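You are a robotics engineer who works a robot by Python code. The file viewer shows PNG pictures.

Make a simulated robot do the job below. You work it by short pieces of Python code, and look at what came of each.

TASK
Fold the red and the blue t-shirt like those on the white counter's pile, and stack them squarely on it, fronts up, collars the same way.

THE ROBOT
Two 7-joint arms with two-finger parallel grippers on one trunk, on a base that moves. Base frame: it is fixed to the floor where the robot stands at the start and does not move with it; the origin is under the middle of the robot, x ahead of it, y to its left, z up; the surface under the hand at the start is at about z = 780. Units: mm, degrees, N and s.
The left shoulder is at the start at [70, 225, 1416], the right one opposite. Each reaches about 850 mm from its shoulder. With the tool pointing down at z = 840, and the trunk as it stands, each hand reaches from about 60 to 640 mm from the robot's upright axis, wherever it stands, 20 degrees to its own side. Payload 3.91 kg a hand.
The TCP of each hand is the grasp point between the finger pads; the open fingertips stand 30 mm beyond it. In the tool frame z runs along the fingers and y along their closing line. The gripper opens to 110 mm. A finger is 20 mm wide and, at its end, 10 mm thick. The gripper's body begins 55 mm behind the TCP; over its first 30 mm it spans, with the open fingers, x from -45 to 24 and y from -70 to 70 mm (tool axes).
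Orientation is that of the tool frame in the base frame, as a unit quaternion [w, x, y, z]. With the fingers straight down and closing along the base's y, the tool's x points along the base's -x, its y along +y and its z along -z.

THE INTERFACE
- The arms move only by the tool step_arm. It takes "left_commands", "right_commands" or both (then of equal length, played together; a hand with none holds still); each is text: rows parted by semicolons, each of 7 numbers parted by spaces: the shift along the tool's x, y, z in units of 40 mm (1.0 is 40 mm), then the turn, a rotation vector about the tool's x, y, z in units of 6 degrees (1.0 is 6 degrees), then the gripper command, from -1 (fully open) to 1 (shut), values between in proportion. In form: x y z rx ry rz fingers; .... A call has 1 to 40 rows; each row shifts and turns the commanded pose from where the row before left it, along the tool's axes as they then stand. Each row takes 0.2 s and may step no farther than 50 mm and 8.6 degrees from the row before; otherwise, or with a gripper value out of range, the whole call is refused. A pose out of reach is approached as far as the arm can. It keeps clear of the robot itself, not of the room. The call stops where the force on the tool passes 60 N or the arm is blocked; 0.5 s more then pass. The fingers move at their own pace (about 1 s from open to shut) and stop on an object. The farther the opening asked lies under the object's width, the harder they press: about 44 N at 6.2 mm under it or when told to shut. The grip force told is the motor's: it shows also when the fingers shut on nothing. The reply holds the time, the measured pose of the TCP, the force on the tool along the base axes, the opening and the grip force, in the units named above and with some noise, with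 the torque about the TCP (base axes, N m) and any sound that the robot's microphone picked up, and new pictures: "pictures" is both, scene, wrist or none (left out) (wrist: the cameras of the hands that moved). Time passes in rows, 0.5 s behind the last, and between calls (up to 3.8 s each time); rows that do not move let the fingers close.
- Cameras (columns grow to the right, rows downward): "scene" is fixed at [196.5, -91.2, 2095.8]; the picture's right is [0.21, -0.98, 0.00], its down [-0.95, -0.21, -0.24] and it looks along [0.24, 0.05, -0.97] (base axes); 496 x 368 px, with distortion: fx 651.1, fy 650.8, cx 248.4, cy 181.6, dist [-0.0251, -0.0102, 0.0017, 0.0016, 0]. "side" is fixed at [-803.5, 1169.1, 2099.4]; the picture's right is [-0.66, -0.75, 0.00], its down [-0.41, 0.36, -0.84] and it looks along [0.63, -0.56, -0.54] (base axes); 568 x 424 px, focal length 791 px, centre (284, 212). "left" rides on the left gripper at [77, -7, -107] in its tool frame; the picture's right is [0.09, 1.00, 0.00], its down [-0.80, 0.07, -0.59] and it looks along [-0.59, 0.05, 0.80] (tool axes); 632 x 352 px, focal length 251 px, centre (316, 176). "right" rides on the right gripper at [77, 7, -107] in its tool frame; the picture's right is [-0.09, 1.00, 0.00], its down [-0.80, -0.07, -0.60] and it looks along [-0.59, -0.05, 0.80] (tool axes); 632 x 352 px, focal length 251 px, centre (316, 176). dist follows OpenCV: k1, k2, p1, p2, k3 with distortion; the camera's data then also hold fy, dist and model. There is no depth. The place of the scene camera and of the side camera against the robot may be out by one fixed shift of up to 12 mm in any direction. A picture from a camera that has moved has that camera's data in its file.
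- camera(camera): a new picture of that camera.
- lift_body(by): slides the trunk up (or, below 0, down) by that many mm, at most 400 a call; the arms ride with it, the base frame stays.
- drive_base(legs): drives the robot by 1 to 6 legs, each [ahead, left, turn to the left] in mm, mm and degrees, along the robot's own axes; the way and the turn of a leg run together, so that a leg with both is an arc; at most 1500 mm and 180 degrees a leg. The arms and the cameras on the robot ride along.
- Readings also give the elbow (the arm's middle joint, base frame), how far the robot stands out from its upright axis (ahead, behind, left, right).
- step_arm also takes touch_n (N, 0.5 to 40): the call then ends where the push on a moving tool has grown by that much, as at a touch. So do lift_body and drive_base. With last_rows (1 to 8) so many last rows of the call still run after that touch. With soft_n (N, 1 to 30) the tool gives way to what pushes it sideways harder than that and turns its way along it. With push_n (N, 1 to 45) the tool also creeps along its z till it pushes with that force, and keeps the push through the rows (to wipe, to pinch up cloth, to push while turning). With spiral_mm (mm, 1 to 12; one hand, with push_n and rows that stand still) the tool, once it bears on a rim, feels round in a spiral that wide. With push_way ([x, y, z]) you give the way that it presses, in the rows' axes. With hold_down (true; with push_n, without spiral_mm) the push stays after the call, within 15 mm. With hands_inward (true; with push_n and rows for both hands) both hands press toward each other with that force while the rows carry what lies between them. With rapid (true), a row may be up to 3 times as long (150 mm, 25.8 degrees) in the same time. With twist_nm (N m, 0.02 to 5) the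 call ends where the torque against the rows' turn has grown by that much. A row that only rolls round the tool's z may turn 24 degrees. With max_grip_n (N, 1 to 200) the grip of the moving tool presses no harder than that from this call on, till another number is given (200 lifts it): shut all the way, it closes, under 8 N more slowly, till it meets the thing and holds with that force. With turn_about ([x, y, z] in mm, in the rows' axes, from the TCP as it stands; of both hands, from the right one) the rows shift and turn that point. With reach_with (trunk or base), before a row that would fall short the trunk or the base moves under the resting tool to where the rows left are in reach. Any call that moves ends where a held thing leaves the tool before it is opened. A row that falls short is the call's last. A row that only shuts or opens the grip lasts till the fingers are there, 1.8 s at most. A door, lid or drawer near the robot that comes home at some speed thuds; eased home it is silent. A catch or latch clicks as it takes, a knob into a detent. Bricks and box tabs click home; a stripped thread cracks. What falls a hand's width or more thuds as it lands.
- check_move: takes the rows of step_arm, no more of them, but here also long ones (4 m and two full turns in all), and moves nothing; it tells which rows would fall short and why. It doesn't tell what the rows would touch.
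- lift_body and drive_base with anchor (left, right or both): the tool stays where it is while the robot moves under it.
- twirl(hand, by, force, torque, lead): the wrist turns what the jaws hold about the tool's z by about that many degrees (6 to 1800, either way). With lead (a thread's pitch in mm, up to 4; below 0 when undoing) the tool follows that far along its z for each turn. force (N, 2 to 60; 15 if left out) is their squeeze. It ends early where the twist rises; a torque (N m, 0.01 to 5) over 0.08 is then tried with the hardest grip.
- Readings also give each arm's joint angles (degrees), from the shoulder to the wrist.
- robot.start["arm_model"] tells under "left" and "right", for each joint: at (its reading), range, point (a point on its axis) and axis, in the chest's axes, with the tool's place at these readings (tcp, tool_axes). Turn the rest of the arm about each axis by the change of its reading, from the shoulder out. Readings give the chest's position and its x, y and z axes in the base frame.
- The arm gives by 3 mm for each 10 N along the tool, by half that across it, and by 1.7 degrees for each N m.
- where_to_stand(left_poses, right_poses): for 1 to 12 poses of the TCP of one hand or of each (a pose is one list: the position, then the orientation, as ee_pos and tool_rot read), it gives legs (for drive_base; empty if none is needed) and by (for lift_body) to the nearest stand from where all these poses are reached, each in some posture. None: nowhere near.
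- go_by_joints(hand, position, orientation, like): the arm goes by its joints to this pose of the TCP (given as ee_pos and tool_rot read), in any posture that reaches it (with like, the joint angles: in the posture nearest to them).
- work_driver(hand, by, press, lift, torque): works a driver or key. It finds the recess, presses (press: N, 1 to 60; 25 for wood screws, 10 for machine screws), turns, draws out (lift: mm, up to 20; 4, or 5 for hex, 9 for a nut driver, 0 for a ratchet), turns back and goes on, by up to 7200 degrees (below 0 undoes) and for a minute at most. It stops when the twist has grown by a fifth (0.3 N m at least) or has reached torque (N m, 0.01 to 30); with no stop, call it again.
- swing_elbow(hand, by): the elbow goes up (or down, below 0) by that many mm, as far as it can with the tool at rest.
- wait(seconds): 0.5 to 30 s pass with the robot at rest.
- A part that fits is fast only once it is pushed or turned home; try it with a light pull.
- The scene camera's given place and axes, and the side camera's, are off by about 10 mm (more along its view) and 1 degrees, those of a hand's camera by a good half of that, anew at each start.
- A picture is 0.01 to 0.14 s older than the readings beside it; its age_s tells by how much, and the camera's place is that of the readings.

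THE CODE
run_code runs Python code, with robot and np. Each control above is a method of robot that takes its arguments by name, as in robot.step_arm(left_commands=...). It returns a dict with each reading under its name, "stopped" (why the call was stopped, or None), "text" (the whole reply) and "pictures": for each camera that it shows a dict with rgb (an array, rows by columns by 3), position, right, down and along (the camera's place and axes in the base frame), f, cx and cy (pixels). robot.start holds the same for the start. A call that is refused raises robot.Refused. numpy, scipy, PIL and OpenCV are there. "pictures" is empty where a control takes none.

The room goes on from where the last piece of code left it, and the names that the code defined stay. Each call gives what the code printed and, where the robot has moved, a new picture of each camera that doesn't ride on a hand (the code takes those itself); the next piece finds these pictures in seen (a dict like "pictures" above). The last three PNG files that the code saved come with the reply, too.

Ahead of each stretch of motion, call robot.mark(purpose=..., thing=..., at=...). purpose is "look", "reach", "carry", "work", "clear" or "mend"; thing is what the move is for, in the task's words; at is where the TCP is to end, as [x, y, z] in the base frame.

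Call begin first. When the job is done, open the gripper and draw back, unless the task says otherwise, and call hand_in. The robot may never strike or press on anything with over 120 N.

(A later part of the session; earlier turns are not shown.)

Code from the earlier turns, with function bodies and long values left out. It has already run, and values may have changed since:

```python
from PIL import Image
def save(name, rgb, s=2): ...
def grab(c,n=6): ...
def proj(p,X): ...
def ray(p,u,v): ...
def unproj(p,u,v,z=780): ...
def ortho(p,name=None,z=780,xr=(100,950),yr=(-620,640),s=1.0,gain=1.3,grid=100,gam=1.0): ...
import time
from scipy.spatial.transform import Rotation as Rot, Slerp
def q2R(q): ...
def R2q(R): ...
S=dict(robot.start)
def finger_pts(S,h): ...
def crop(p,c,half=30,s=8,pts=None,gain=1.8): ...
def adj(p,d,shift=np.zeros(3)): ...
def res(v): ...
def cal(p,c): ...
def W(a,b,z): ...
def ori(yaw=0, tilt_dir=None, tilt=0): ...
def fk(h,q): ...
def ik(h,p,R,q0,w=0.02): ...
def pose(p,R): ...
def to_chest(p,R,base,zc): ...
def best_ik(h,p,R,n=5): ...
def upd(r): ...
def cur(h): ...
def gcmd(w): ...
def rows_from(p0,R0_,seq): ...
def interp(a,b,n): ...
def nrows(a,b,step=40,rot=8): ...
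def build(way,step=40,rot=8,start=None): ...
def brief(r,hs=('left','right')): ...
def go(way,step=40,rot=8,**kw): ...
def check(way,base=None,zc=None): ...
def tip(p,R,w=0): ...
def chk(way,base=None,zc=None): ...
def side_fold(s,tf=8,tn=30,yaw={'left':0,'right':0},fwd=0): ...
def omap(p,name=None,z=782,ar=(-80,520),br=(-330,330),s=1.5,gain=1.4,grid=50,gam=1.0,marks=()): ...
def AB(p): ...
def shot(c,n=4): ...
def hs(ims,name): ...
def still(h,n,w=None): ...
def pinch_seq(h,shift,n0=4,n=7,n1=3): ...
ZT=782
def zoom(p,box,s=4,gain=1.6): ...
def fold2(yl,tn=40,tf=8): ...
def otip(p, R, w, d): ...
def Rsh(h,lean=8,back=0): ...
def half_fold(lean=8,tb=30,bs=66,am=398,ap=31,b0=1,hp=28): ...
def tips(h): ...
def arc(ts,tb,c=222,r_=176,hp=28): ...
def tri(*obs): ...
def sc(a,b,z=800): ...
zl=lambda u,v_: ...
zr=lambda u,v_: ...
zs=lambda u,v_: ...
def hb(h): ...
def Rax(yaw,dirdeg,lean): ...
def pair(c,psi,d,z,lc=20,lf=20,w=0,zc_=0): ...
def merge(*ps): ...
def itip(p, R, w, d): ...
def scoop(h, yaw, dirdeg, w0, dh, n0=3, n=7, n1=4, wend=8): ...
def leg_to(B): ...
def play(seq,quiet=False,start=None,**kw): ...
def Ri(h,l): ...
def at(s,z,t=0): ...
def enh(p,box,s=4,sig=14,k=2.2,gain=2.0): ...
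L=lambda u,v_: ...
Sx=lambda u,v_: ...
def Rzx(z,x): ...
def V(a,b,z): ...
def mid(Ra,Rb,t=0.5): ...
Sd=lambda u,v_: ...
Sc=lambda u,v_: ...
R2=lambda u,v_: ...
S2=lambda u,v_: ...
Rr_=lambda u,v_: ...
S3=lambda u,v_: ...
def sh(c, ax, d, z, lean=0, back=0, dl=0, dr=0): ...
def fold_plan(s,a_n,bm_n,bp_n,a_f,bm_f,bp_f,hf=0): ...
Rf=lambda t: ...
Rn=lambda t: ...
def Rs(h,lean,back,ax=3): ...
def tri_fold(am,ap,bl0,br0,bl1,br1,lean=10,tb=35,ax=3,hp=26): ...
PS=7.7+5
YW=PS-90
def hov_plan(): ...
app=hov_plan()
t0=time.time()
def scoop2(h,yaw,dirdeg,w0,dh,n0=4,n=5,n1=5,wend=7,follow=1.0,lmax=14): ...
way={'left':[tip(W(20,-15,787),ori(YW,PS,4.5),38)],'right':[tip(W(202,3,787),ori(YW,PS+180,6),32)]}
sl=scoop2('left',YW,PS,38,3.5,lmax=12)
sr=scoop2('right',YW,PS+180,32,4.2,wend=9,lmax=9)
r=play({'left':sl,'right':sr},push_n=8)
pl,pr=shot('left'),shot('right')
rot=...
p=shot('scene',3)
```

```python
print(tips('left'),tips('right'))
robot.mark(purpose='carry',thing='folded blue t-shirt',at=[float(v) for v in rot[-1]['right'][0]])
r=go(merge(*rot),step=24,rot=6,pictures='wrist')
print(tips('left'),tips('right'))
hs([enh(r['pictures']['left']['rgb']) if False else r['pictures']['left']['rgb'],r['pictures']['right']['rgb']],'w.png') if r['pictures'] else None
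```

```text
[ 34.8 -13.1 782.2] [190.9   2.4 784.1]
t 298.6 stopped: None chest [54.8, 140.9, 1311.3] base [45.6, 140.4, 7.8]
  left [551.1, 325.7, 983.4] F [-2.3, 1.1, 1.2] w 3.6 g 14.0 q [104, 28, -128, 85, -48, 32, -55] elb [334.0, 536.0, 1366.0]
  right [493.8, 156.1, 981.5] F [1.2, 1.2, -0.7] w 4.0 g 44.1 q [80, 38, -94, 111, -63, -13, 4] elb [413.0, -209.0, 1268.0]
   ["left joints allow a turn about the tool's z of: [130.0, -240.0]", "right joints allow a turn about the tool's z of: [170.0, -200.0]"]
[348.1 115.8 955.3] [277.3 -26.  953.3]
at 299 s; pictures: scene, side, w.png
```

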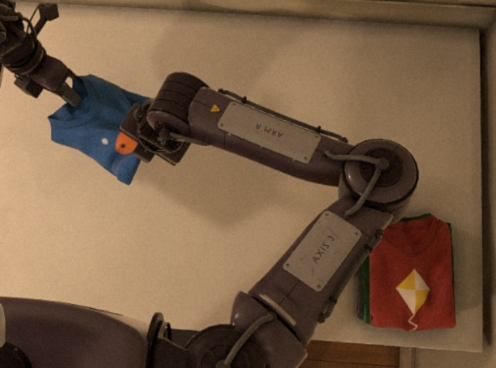

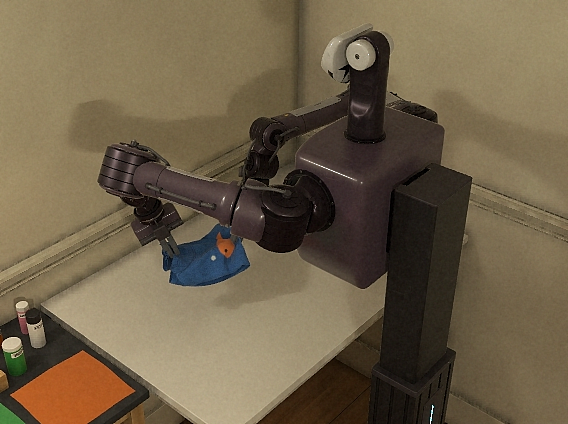

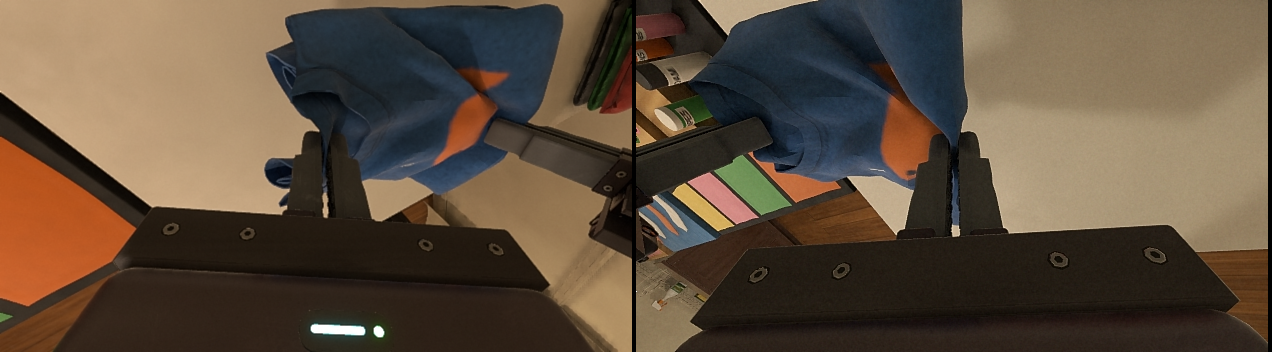

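```python
B2=(*W(-160,-130,0)[:2], 7.7-62)
leg=leg_to(B2); print(leg)
x,y,hd=S['robot x, y, heading']
def after(p,B=B2):
    return Rot.from_euler('z',B[2]-hd,degrees=True).apply(np.array(p)-[x,y,0])+[B[0],B[1],0]
print('elbow',AB(after(S['right_elbow'])),'L',AB(after(W(*tips('left')))),'R',AB(after(W(*tips('right')))))
robot.mark(purpose='carry',thing='folded blue t-shirt',at=[float(v) for v in after(S['right_ee_pos'])])
r=upd(robot.drive_base(legs=[leg])); brief(r)
print(tips('left'),tips('right'),AB(np.array(S['right_elbow'])))
pl=shot('left',2); pr=shot('right',2); hs([pl['rgb'],pr['rgb']],'w.png')
p=shot('scene',3); omap(p,'m0.png',z=850,ar=(-80,330),br=(-700,-300),s=1.8)
```

```text
[87.31445985364441, -118.42674463682235, -62.099999999999994]
elbow [-361.04690384 -595.44952729 1268.        ] L [ 178.00806975 -541.01219131  955.3       ] R [  19.56067256 -544.79403237  953.3       ]
t 302.0 stopped: None chest [85.9, -1.1, 1311.3] base [82.2, 3.8, -54.3]
  left [480.0, -355.4, 983.5] F [0.6, 1.7, 2.2] w 3.6 g 13.5 q [104, 28, -128, 84, -48, 32, -55] elb [564.0, -66.0, 1366.0]
  right [302.7, -383.6, 981.9] F [-0.2, 0.5, 0.1] w 3.6 g 44.2 q [80, 38, -94, 111, -63, -13, 4] elb [-59.0, -482.0, 1269.0]
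[ 180.4 -540.6  955.4] [  21.3 -543.9  953.6] [-360.35234602 -593.36804491 1269.        ]
Traceback (most recent call last):
  File "code93", line 10, in <module>
    pl=shot('left',2); pr=shot('right',2); hs([pl['rgb'],pr['rgb']],'w.png')
                                           ~~^^^^^^^^^^^^^^^^^^^^^^^^^^^^^^^
  File "code13", line 24, in hs
    H=max(i.shape[0] for i in ims); Image.fromarray(np.hstack([np.pad(i,((0,H-i.shape[0]),(0,4),(0,0))) for i in ims])).save(name)
                                    ~~~~~~~~~~~~~~~^^^^^^^^^^^^^^^^^^^^^^^^^^^^^^^^^^^^^^^^^^^^^^^^^^^^^^^^^^^^^^^^^^^^
TypeError: Cannot handle this data type: (1, 1, 3), <f8
at 302 s; pictures: scene, side
```

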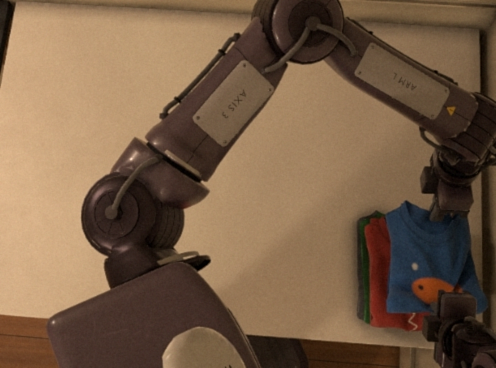

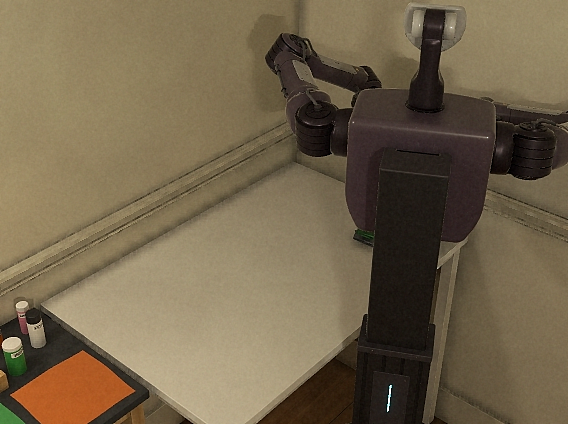

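```python
u8=lambda p,g=1.4:np.clip(p['rgb']*g,0,255).astype(np.uint8)
import cv2
hs([cv2.resize(u8(pl),None,fx=1.5,fy=1.5),cv2.resize(u8(pr),None,fx=1.5,fy=1.5)],'w.png')
p=shot('scene',3); omap(p,'m0.png',z=850,ar=(-80,330),br=(-700,-300),s=1.8); omap(p,'m1.png',z=925,ar=(-80,330),br=(-700,-300),s=1.8)
```

```text
at 302 s; pictures: w.png, m0.png, m1.png
```

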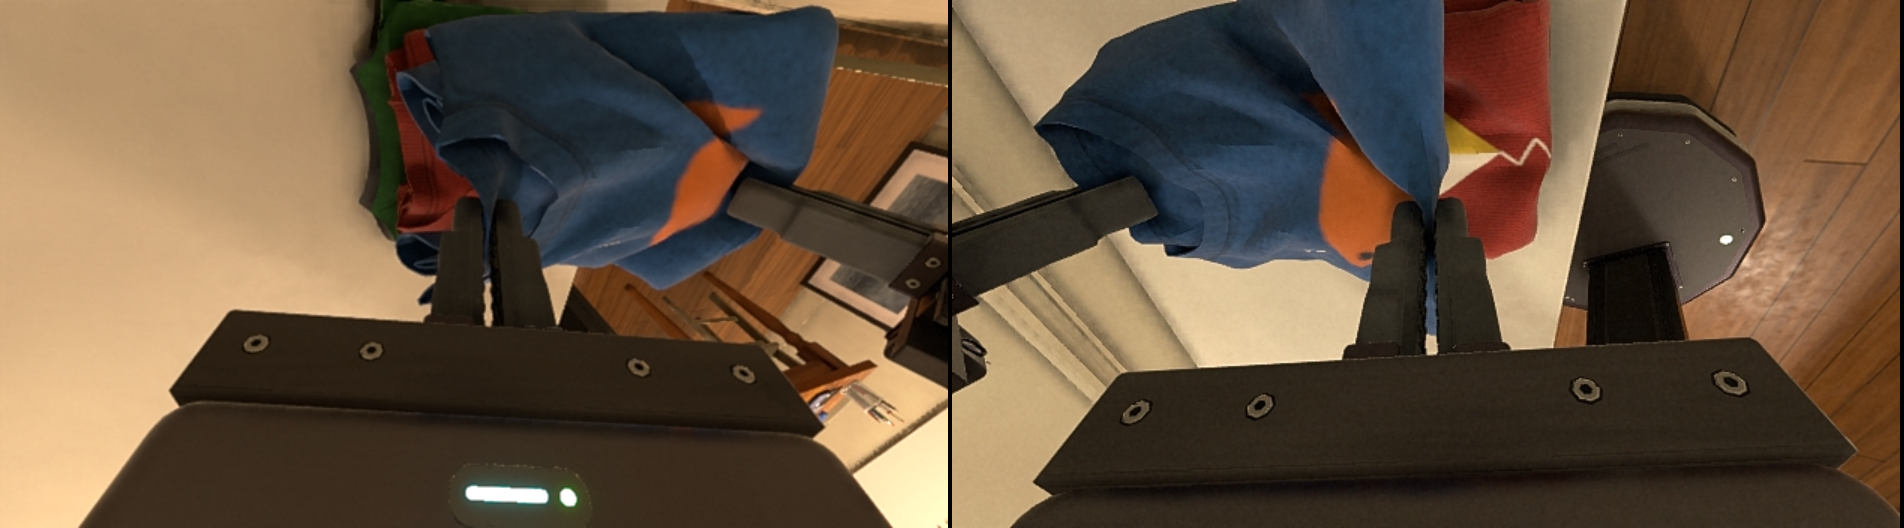

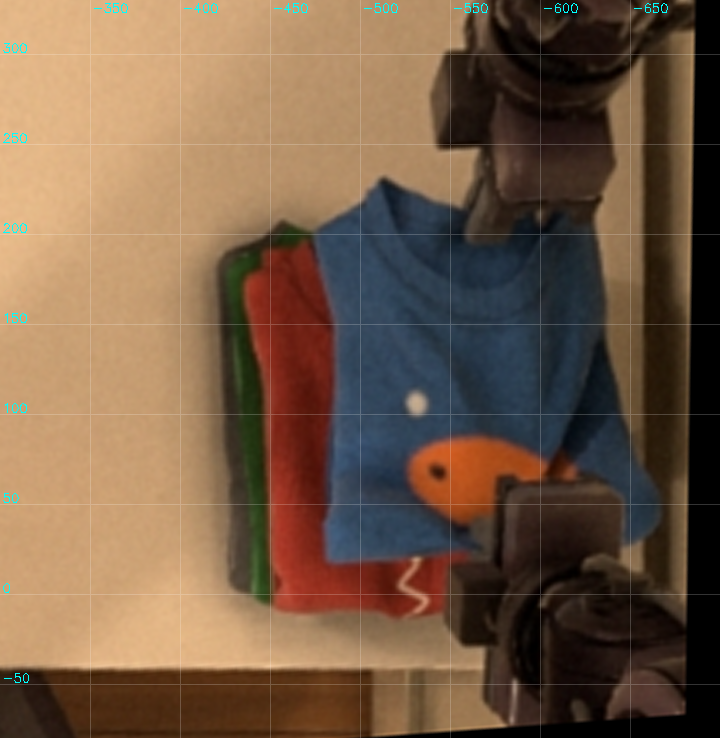

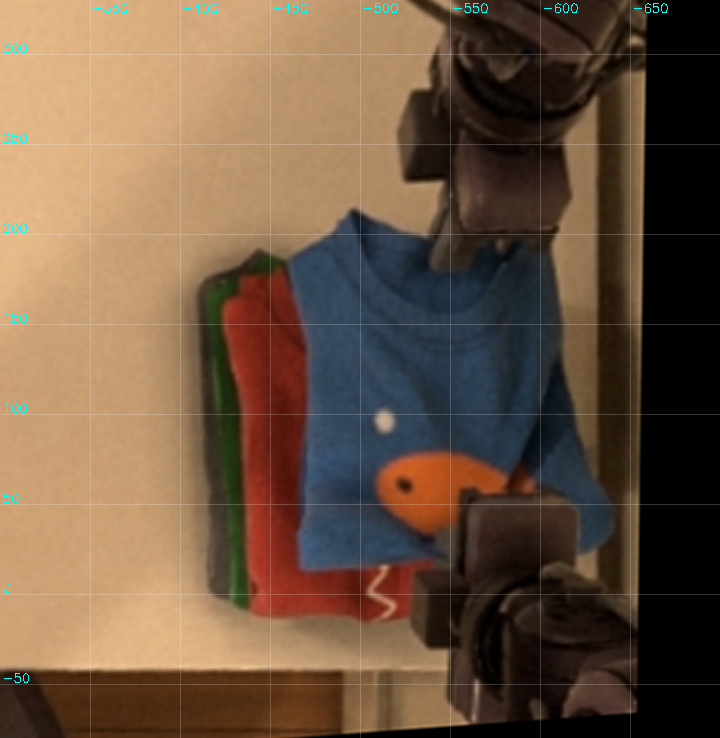

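```python
PC=W(93,-524.5,0); PSI=7.7+3.0-180; U=np.array([np.cos(np.radians(PSI)),np.sin(np.radians(PSI)),0])
w1=merge(pair(PC,PSI,158,935,20,20),pair(PC,PSI,157,895,20,20))
print(chk(merge(pair(PC,PSI,158,935,20,20),pair(PC,PSI,157,895,20,20),pair(PC,PSI,157,845,20,20))))
robot.mark(purpose='carry',thing='folded blue t-shirt',at=[float(v) for v in w1['right'][-1][0]])
r=go(w1,step=12,rot=4)
print(tips('left'),tips('right'),AB(np.array(S['right_elbow'])))
pl=shot('left',2); pr=shot('right',2)
hs([cv2.resize(u8(pl),None,fx=1.5,fy=1.5),cv2.resize(u8(pr),None,fx=1.5,fy=1.5)],'w.png')
p=shot('scene',3); omap(p,'m0.png',z=865,ar=(-80,330),br=(-700,-300),s=1.8)
```

```text
every row is in reach
t 304.4 stopped: None chest [85.2, -1.6, 1310.3] base [82.3, 3.7, -54.3]
  left [467.7, -336.7, 923.0] F [0.2, 1.4, 3.6] w 3.6 g 13.7 q [96, 30, -125, 85, -46, 24, -56] elb [571.0, -63.0, 1325.0]
  right [292.5, -370.0, 924.7] F [0.5, 0.8, 0.9] w 3.6 g 44.3 q [74, 39, -98, 109, -56, -18, -3] elb [-64.0, -476.0, 1239.0]
   ["left joints allow a turn about the tool's z of: [130.0, -250.0]", "right joints allow a turn about the tool's z of: [190.0, -190.0]"]
[ 170.8 -520.5  894.8] [  13.3 -529.   896.5] [-364.50334491 -586.75221478 1239.        ]
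at 304 s; pictures: scene, side, w.png, m0.png
```

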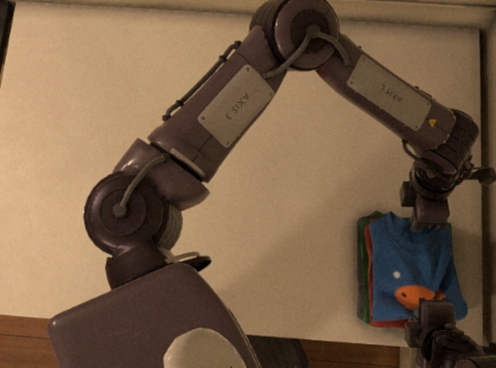

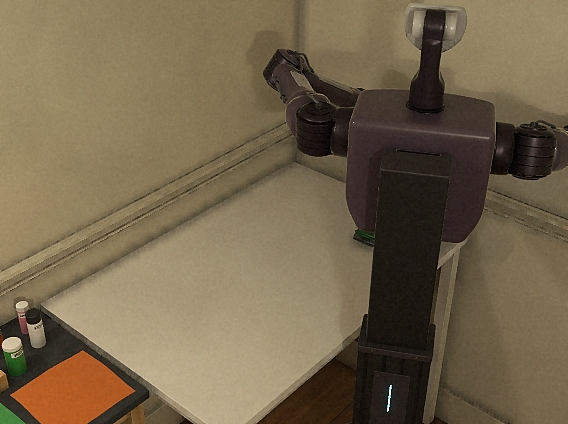

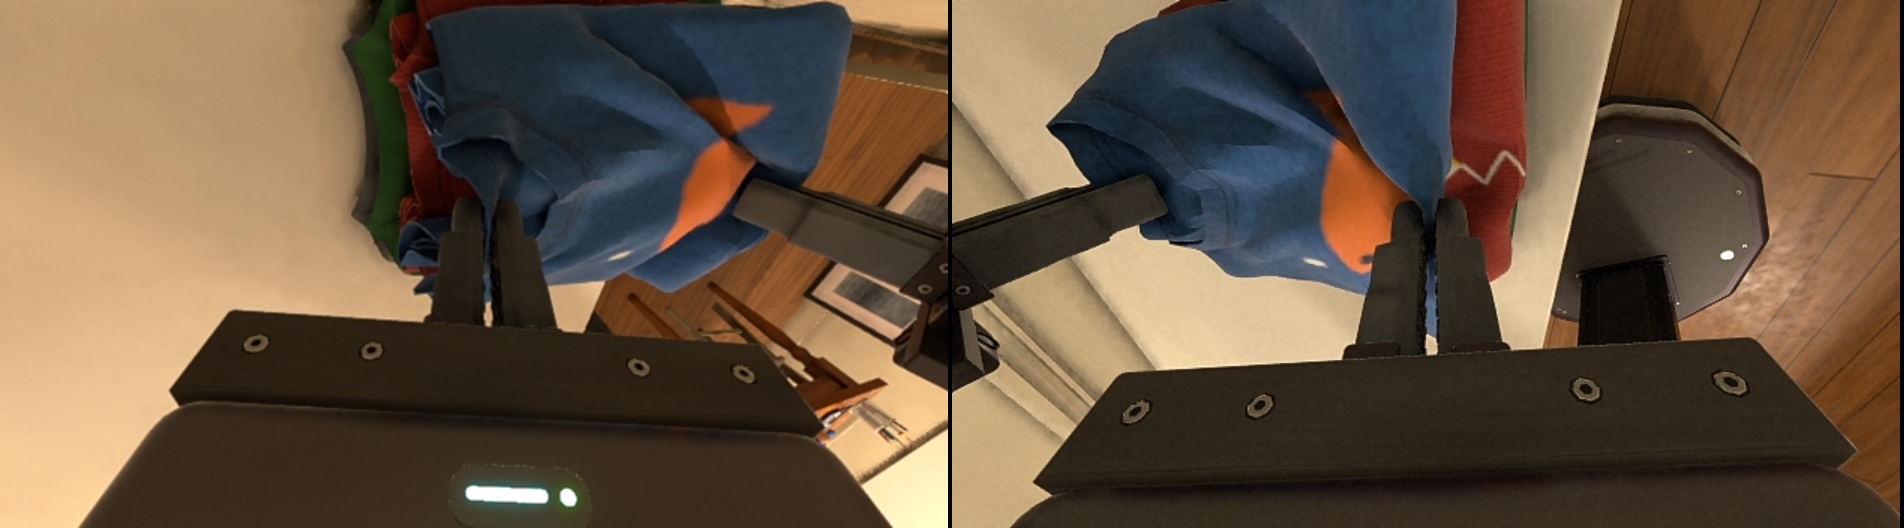

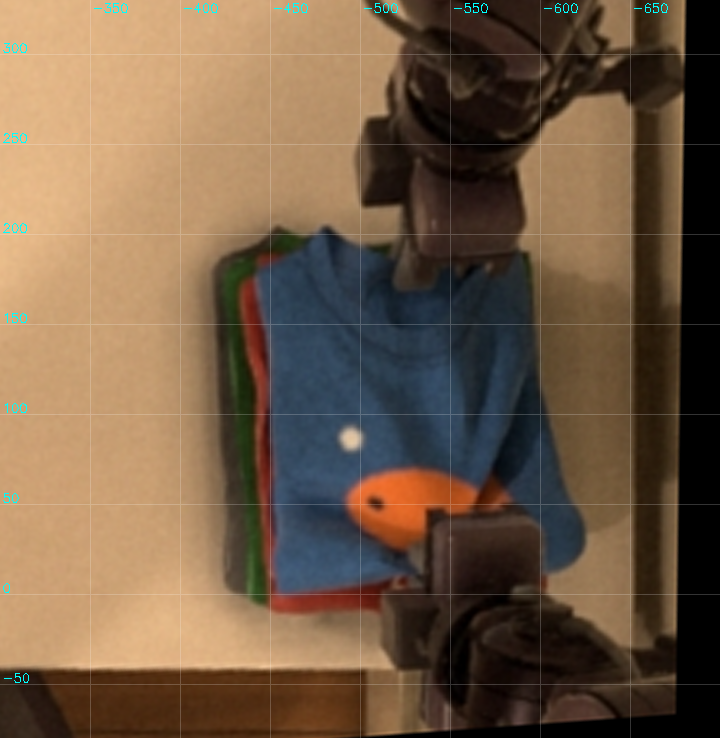

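```python
PC=W(92.5,-524,0)
w1=merge(pair(PC,PSI,158,849,20,20))
robot.mark(purpose='carry',thing='folded blue t-shirt',at=[float(v) for v in w1['right'][-1][0]])
r=go(w1,step=6,rot=4,touch_n=8)
print(tips('left'),tips('right'),AB(np.array(S['right_elbow'])))
pl=shot('left',2); pr=shot('right',2)
hs([cv2.resize(u8(pl),None,fx=1.5,fy=1.5),cv2.resize(u8(pr),None,fx=1.5,fy=1.5)],'w.png')
p=shot('scene',3); omap(p,'m0.png',z=860,ar=(-80,330),br=(-700,-300),s=1.8)
```

```text
t 307.5 stopped: None chest [85.0, -1.4, 1310.4] base [82.3, 3.7, -54.3]
  left [468.1, -336.0, 877.3] F [0.5, 0.7, 3.1] w 3.6 g 13.9 q [90, 27, -126, 80, -43, 23, -58] elb [565.0, -74.0, 1297.0]
  right [292.3, -369.0, 876.1] F [1.0, -1.0, 2.6] w 3.6 g 44.2 q [69, 37, -100, 103, -49, -20, -9] elb [-60.0, -470.0, 1216.0]
   ["left joints allow a turn about the tool's z of: [120.0, -260.0]", "right joints allow a turn about the tool's z of: [210.0, -190.0]"]
[ 171.3 -519.9  849.1] [  13.2 -527.8  847.9] [-359.735495   -581.34226032 1216.        ]
at 308 s; pictures: scene, side, w.png, m0.png
```

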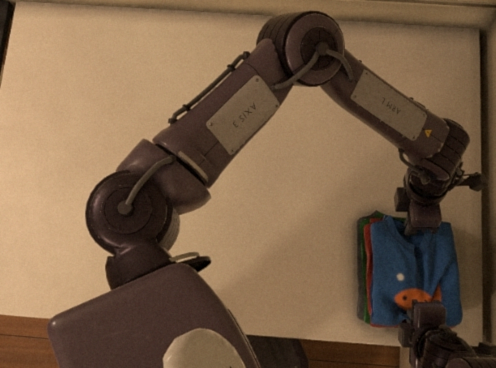

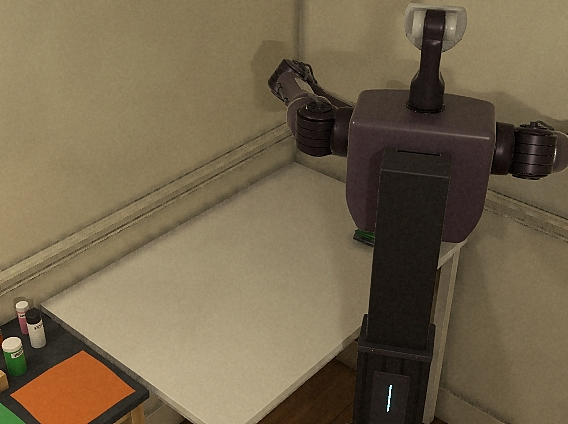

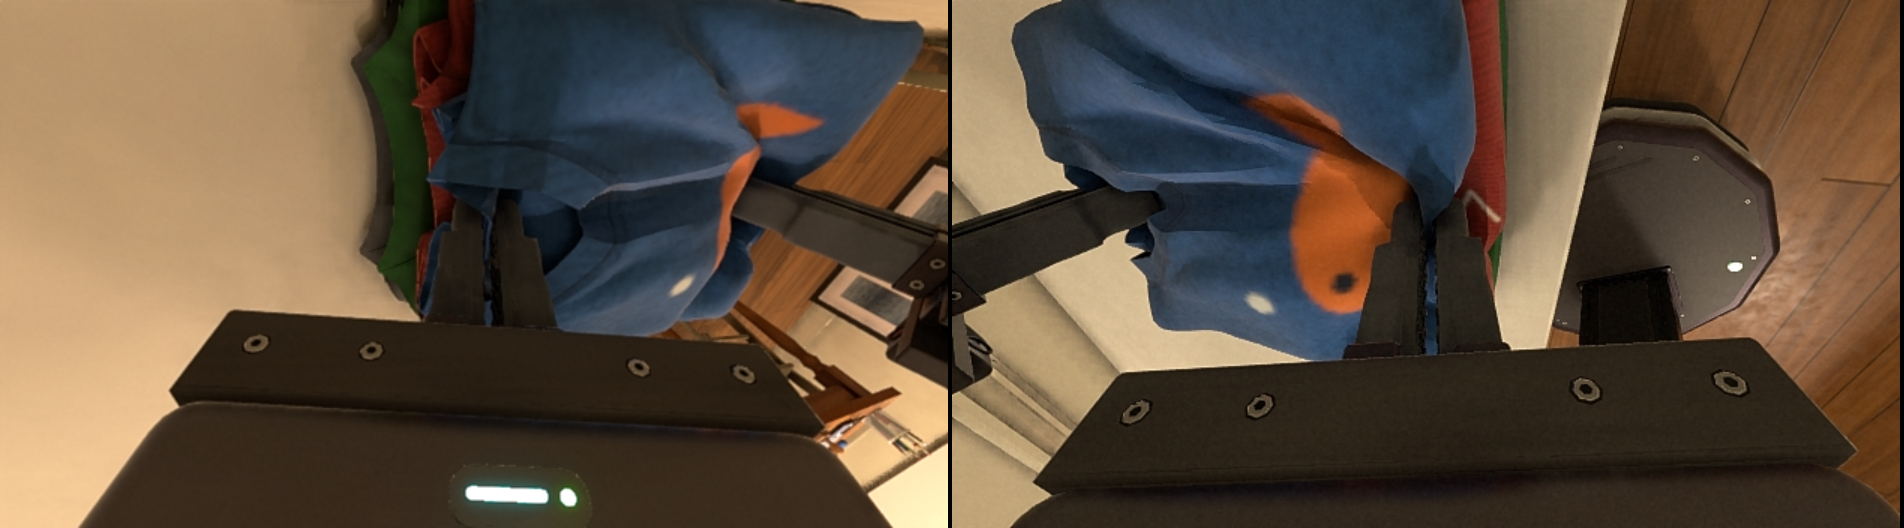

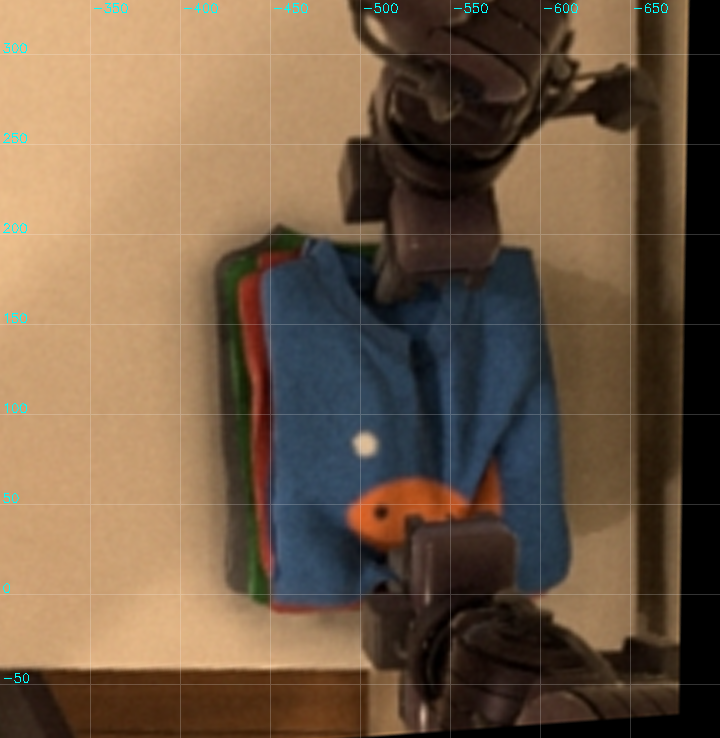

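```python
rel={'left':[itip(at(-77.5,851),Ri('left',12),18,U),itip(at(-82,852),Ri('left',0),28,U),itip(at(-120,857),Ri('left',0),30,U),itip(at(-135,915),Ri('left',0),30,U)],
     'right':[itip(at(77.5,850),Ri('right',12),18,-U),itip(at(81,851),Ri('right',0),28,-U),itip(at(112,856),Ri('right',0),30,-U),itip(at(122,915),Ri('right',0),30,-U)]}
c=chk(rel); print(c)
if c.startswith('every row'):
    s1=build({h:rel[h][:3] for h in rel},step=6,rot=2.2)
    s2=build({h:rel[h][3:] for h in rel},step=16,rot=4,start={h:rel[h][2] for h in rel})
    seq={h:s1[h]+s2[h] for h in rel}; print(len(seq['left']))
    robot.mark(purpose='clear',thing='folded blue t-shirt',at=[float(v) for v in rel['right'][-1][0]])
    r=play(seq)
    print(tips('left'),tips('right'),AB(np.array(S['right_elbow'])))
    pl=shot('left',2); pr=shot('right',2)
    hs([cv2.resize(u8(pl),None,fx=1.5,fy=1.5),cv2.resize(u8(pr),None,fx=1.5,fy=1.5)],'w.png')
    p=shot('scene',3); omap(p,'m0.png',z=860,ar=(-80,330),br=(-700,-300),s=1.8)
```

```text
every row is in reach
21
t 313.2 stopped: None chest [85.4, -1.6, 1307.1] base [82.3, 3.7, -54.3]
  left [527.2, -325.3, 945.5] F [1.3, -0.4, 0.6] w 30.6 g 0.0 q [100, 28, -124, 87, -61, 10, -57] elb [567.0, -68.0, 1344.0]
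  right [245.9, -378.0, 945.0] F [1.0, 0.2, -0.9] w 30.6 g 0.2 q [91, 29, -110, 108, -71, -6, 13] elb [-7.0, -480.0, 1304.0]
   ["left joints allow a turn about the tool's z of: [120.0, -240.0]", "right joints allow a turn about the tool's z of: [160.0, -200.0]"]
[ 241.6 -516.7  915.5] [ -44.2 -531.2  915. ] [-308.55324727 -598.35336015 1304.        ]
at 313 s; pictures: scene, side, w.png, m0.png
```

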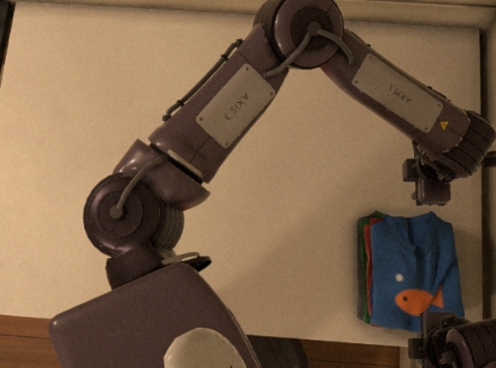

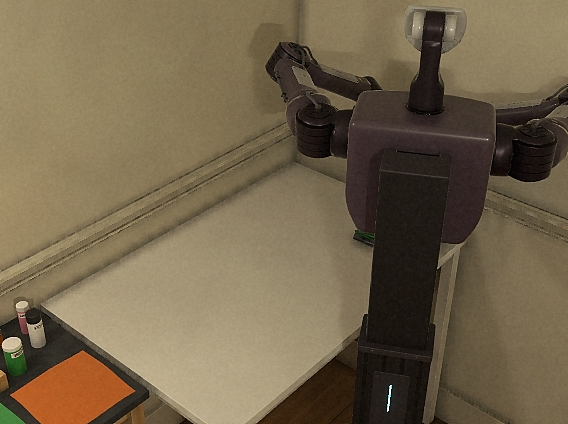

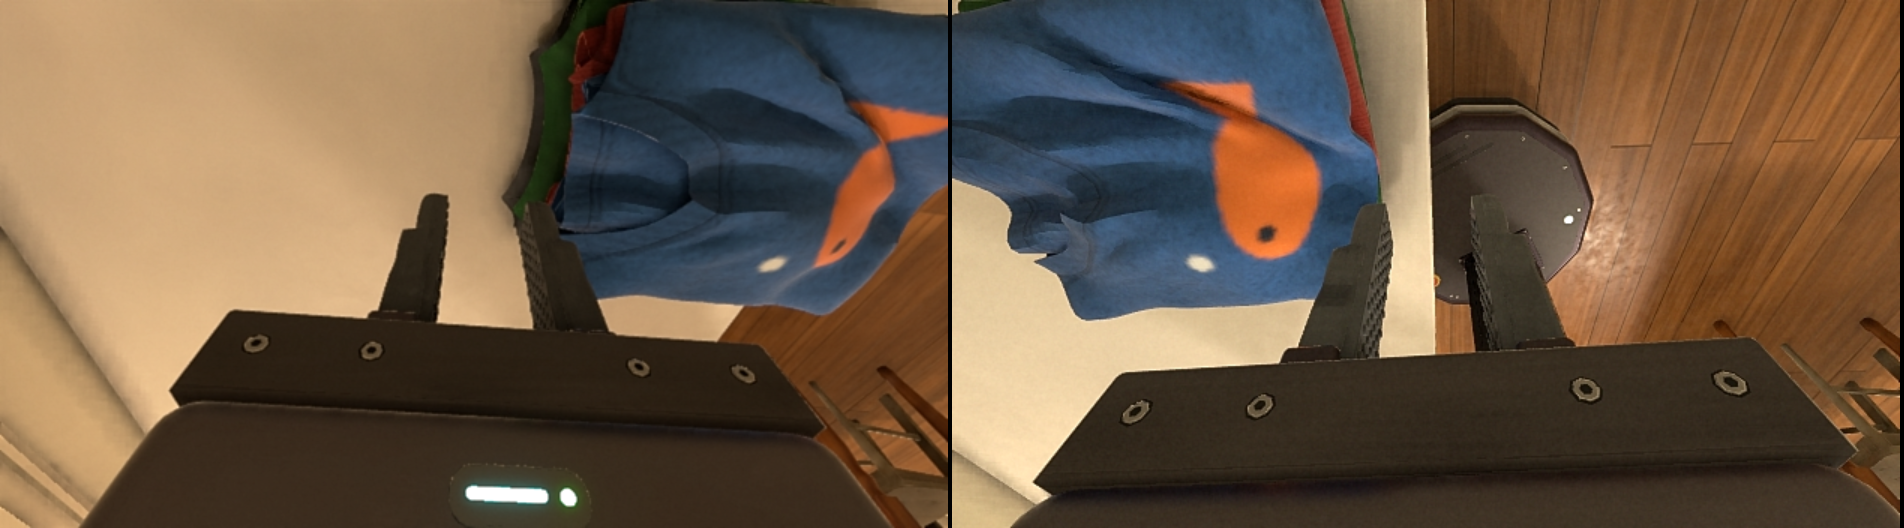

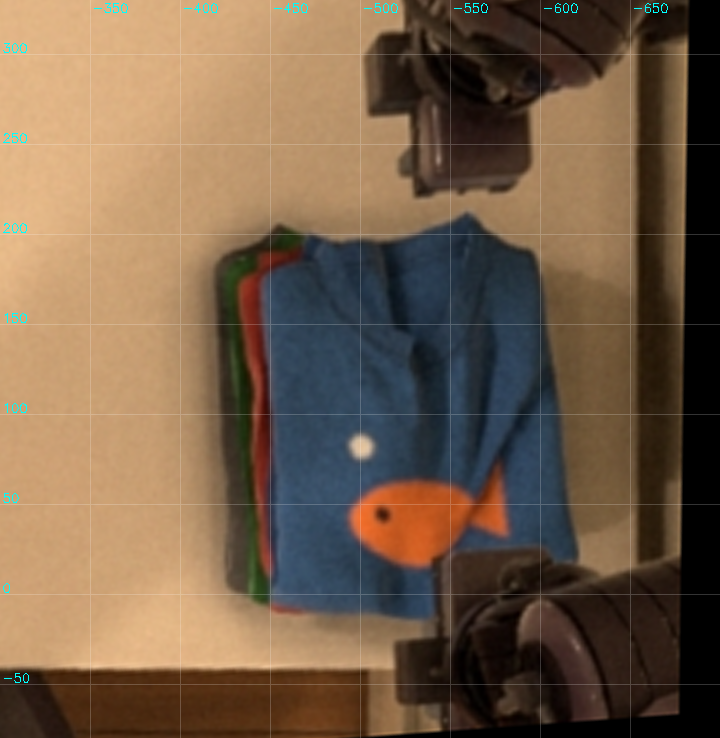

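```python
ps=shot('scene',6); pl=shot('left',4); pr=shot('right',4)
Image.fromarray(zoom(ps,(345,195,485,345),6)).save('a.png')
Image.fromarray(zoom(pl,(320,0,632,230),4,1.8)).save('b.png')
Image.fromarray(zoom(pr,(0,0,320,230),4,1.8)).save('c.png')
```

```text
at 313 s; pictures: a.png, b.png, c.png
```

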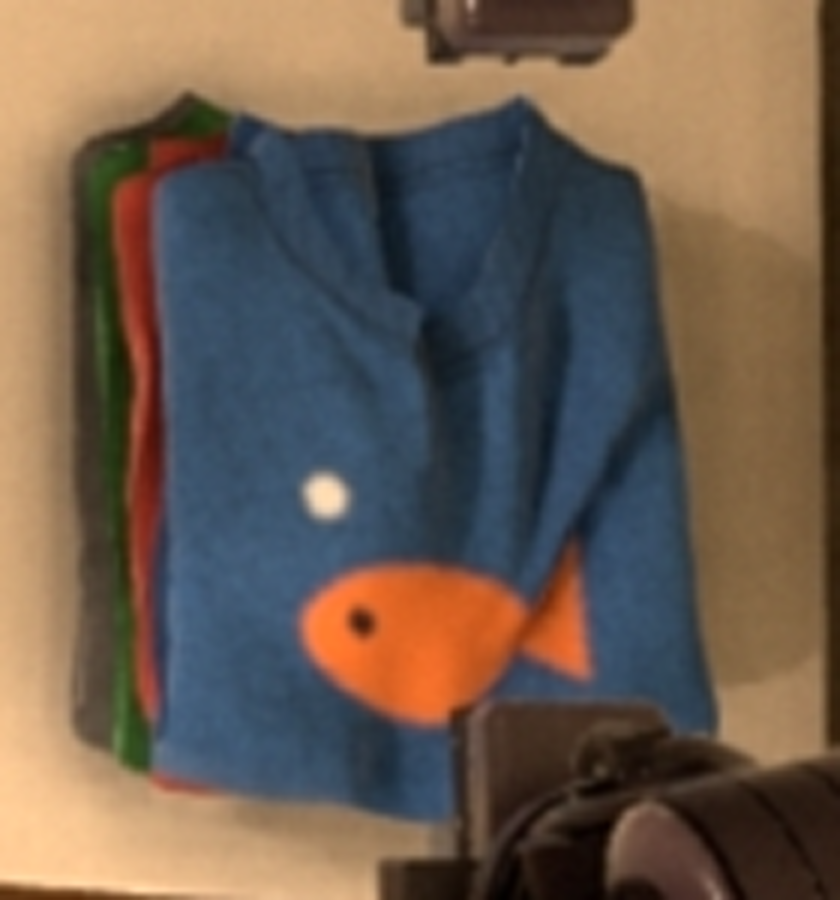

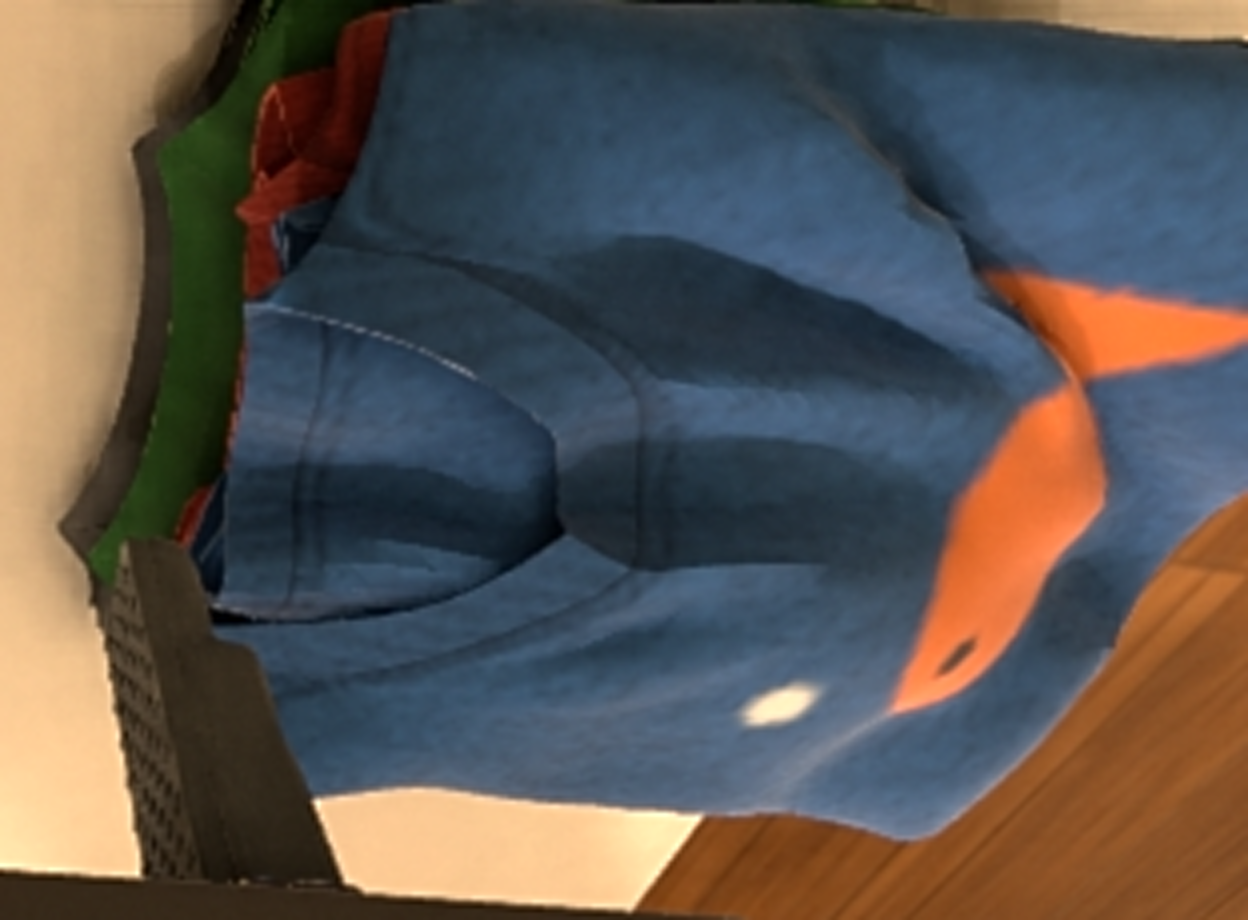

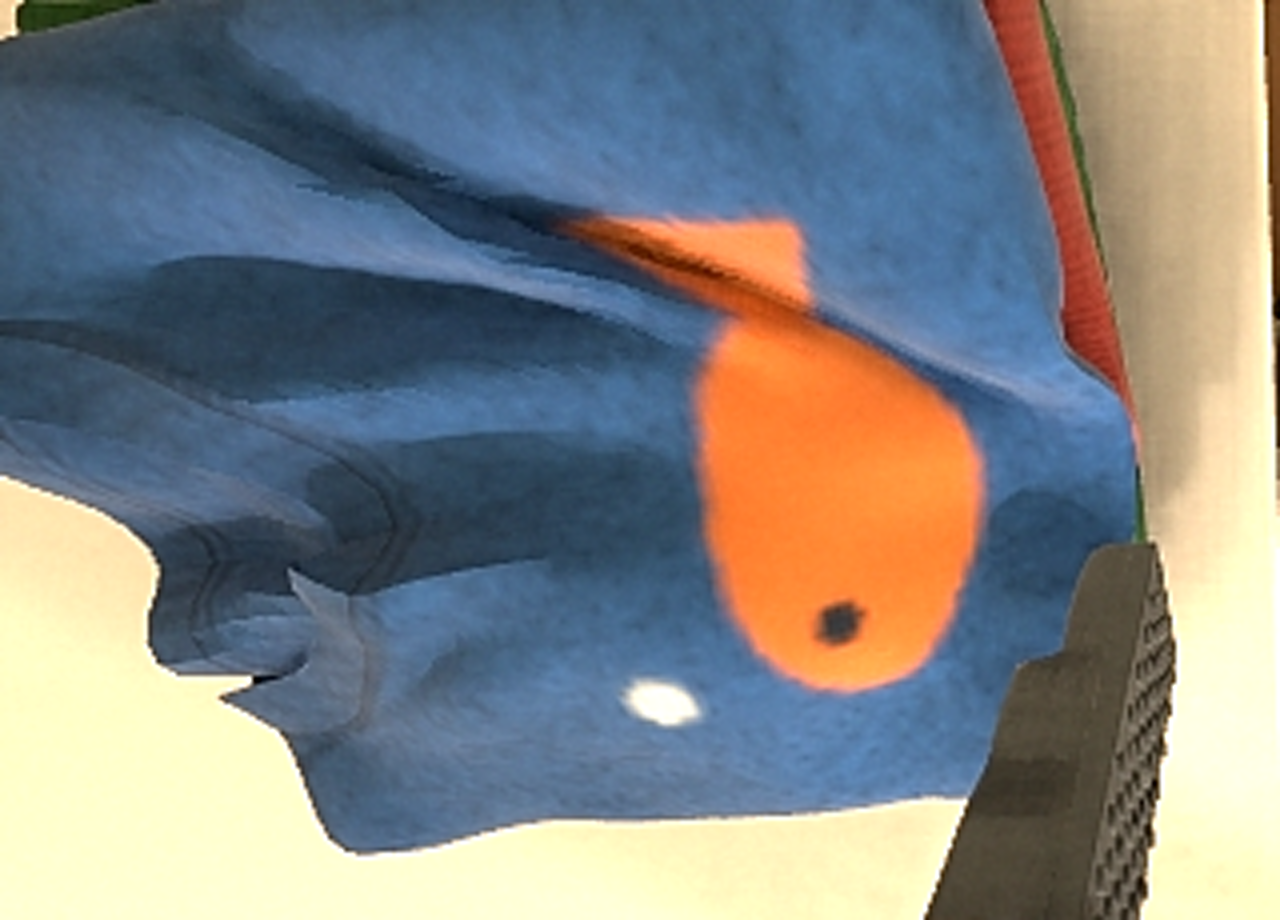

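```python
A=lambda u,v:(ps,345+(u+.5)/6-.5,195+(v+.5)/6-.5)
Lc=lambda u,v:(pl,320+(u+.5)/4-.5,(v+.5)/4-.5)
Rc=lambda u,v:(pr,(u+.5)/4-.5,(v+.5)/4-.5)
print('bubble',tri(Lc(780,705),Rc(662,702)),tri(A(326,497),Lc(780,705),Rc(662,702)))
print('eye',tri(Lc(958,657),Rc(840,622)),tri(A(362,622),Lc(958,657),Rc(840,622)))
print('tail far',tri(Lc(980,270),Rc(555,222)),tri(A(578,537),Lc(980,270),Rc(555,222)))
print('tail near',tri(A(592,682),Rc(798,222)))
print('collar front kink',tri(Lc(565,533),Rc(290,568)),tri(A(422,310),Lc(565,533),Rc(290,568)))
print('collar seam kink',tri(Lc(640,570),Rc(350,595)))
print('collar seam groove',tri(Lc(645,470),Rc(412,520)))
print('collar tip -b',tri(A(522,95),Lc(246,303)))
print('shoulder -b',tri(A(637,172),Lc(395,10)))
print('shoulder +b',tri(A(160,180),Rc(350,850)))
print('collar tip +b',tri(A(238,115),Rc(220,696)))
print('fold corner +b',tri(A(158,770),Lc(920,838)))
print('nose',tri(A(300,625),Lc(892,712),Rc(845,692)))
```

```text
bubble (array([  77. , -494. ,  886.1]), [0.5, 0.5]) (array([  77.8, -494.5,  886.5]), [1.1, 0.7, 1.0])
eye (array([  40.6, -506.7,  879.1]), [0.5, 0.5]) (array([  41.6, -507.3,  879.8]), [1.4, 0.8, 1.4])
tail far (array([  74.6, -575. ,  862.1]), [0.9, 0.9]) (array([  74.7, -575.8,  862.8]), [1.6, 1.7, 0.6])
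tail near (array([  29.4, -577.4,  875.4]), [1.4, 1.4])
collar front kink (array([ 136.7, -523.2,  881.7]), [0.5, 0.5]) (array([ 137.4, -523.6,  882.1]), [1.0, 0.8, 0.9])
collar seam kink (array([ 123. , -520.3,  887.3]), [0.5, 0.5])
collar seam groove (array([ 119. , -530.1,  870.4]), [2.6, 2.6])
collar tip -b (array([ 208. , -554.5,  880.3]), [0.0, 0.0])
shoulder -b (array([ 191. , -596.7,  857.5]), [0.2, 0.2])
shoulder +b (array([ 175.3, -445.6,  873.9]), [1.5, 1.5])
collar tip +b (array([ 203.1, -474.8,  852.8]), [3.4, 3.4])
fold corner +b (array([  -4.1, -449.4,  867.8]), [1.2, 1.2])
nose (array([  42.6, -490.4,  878.4]), [2.0, 0.4, 1.8])
at 313 s; pictures: none, as the robot has not moved
```

```python
RL=ori(190.7); RR=cur('right')[1]
way={'left':[tip(W(190,-527,925),ori(145),42),tip(W(116,-538,912),RL,50),tip(W(116,-538,893),RL,50)],
     'right':[tip(W(-72,-515,960),RR,60),tip(W(-98,-492,995),RR,90),tip(W(-100,-490,1000),RR,95)]}
dn={'left':[tip(W(116,-538,846),RL,50)]}
c=chk(way); c2=chk({'left':way['left']+dn['left']}); print(c,c2)
if c.startswith('every row') and c2.startswith('every row'):
    robot.mark(purpose='reach',thing='folded blue t-shirt',at=[float(v) for v in dn['left'][0][0]])
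    r=go(way,step=22,rot=7.5)
    if not r['stopped']:
        r=go(dn,step=5,touch_n=6)
    print(tips('left'),tips('right'),AB(np.array(S['right_elbow'])))
    pl=shot('left',2); pr=shot('right',2)
    hs([cv2.resize(u8(pl),None,fx=1.5,fy=1.5),cv2.resize(u8(pr),None,fx=1.5,fy=1.5)],'w.png')
    p=shot('scene',3); omap(p,'m0.png',z=865,ar=(-80,330),br=(-700,-300),s=1.8)
```

```text
every row is in reach every row is in reach
t 317.3 stopped: None chest [84.4, -1.8, 1307.2] base [82.3, 3.7, -54.3]
  left [406.0, -363.6, 923.0] F [0.3, 1.5, 2.6] w 50.4 g 0.0 q [88, 16, -109, 84, -70, 0, 43] elb [529.0, -123.0, 1289.0]
  right [185.1, -345.5, 1029.4] F [0.3, -1.2, -1.4] w 95.0 g 0.1 q [110, 36, -114, 130, -71, 5, 26] elb [-54.0, -474.0, 1386.0]
   ["left joints allow a turn about the tool's z of: [230.0, -130.0]", "right joints allow a turn about the tool's z of: [150.0, -200.0]"]
t 319.7 stopped: None chest [84.1, -1.4, 1307.3] base [82.3, 3.7, -54.3]
  left [406.4, -363.6, 877.7] F [0.4, 1.0, 7.6] w 50.4 g 0.1 q [83, 14, -112, 79, -66, -2, 40] elb [521.0, -128.0, 1263.0]
   ["left joints allow a turn about the tool's z of: [230.0, -140.0]"]
[ 116.7 -538.4  847.7] [-100.3 -490.6  999.8] [-354.32554054 -586.11011024 1386.        ]
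at 320 s; pictures: scene, side, w.png, m0.png
```

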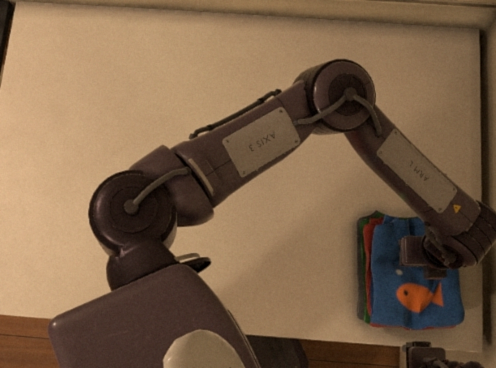

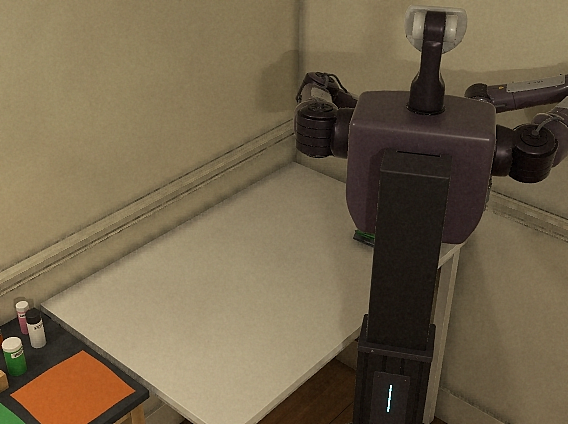

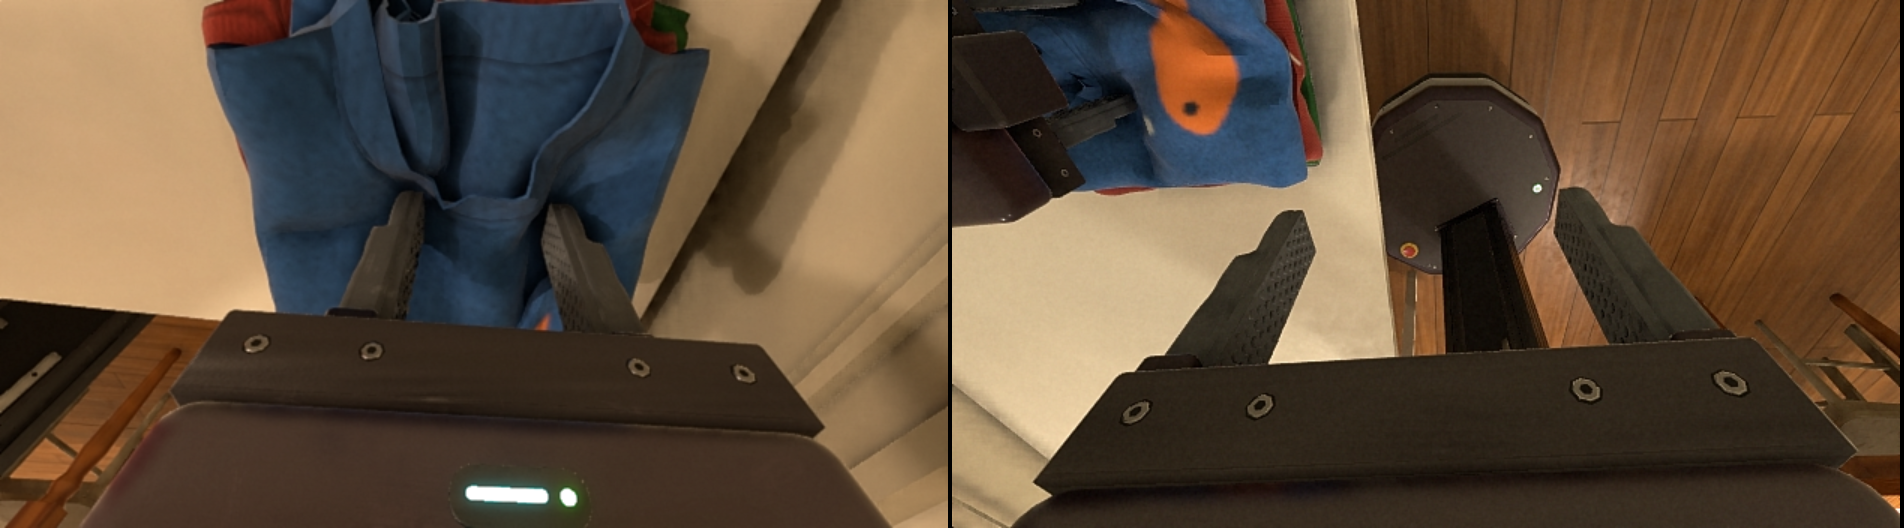

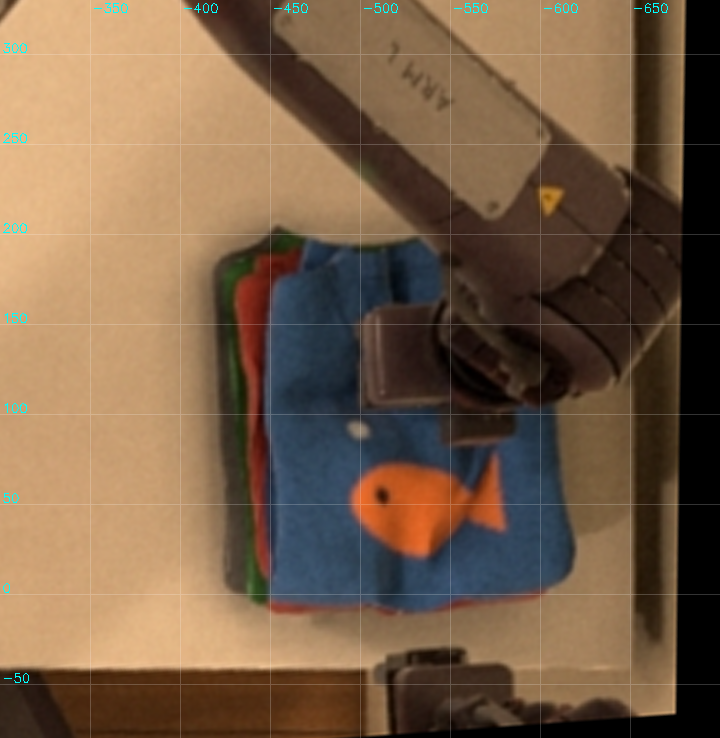

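```python
CMD={'left':dn['left'][0]}
seq={'left':[tip(W(116,-538,846.3),RL,w) for w in (55,60,65,69,73,77,77)]}
robot.mark(purpose='work',thing='folded blue t-shirt',at=[float(v) for v in seq['left'][-1][0]])
r=play(seq,start=CMD)
pl=shot('left',2); pr=shot('right',2)
hs([cv2.resize(u8(pl),None,fx=1.5,fy=1.5),cv2.resize(u8(pr),None,fx=1.5,fy=1.5)],'w.png')
p=shot('scene',3); omap(p,'m0.png',z=865,ar=(-80,330),br=(-700,-300),s=1.8)
```

```text
t 326.8 stopped: None chest [84.2, -1.8, 1307.2] base [82.3, 3.7, -54.3]
  left [406.4, -364.2, 877.8] F [0.1, -1.3, 5.6] w 76.3 g 0.1 q [83, 15, -112, 79, -65, -3, 40] elb [522.0, -127.0, 1263.0]
   ["left joints allow a turn about the tool's z of: [230.0, -140.0]"]
at 327 s; pictures: scene, side, w.png, m0.png
```

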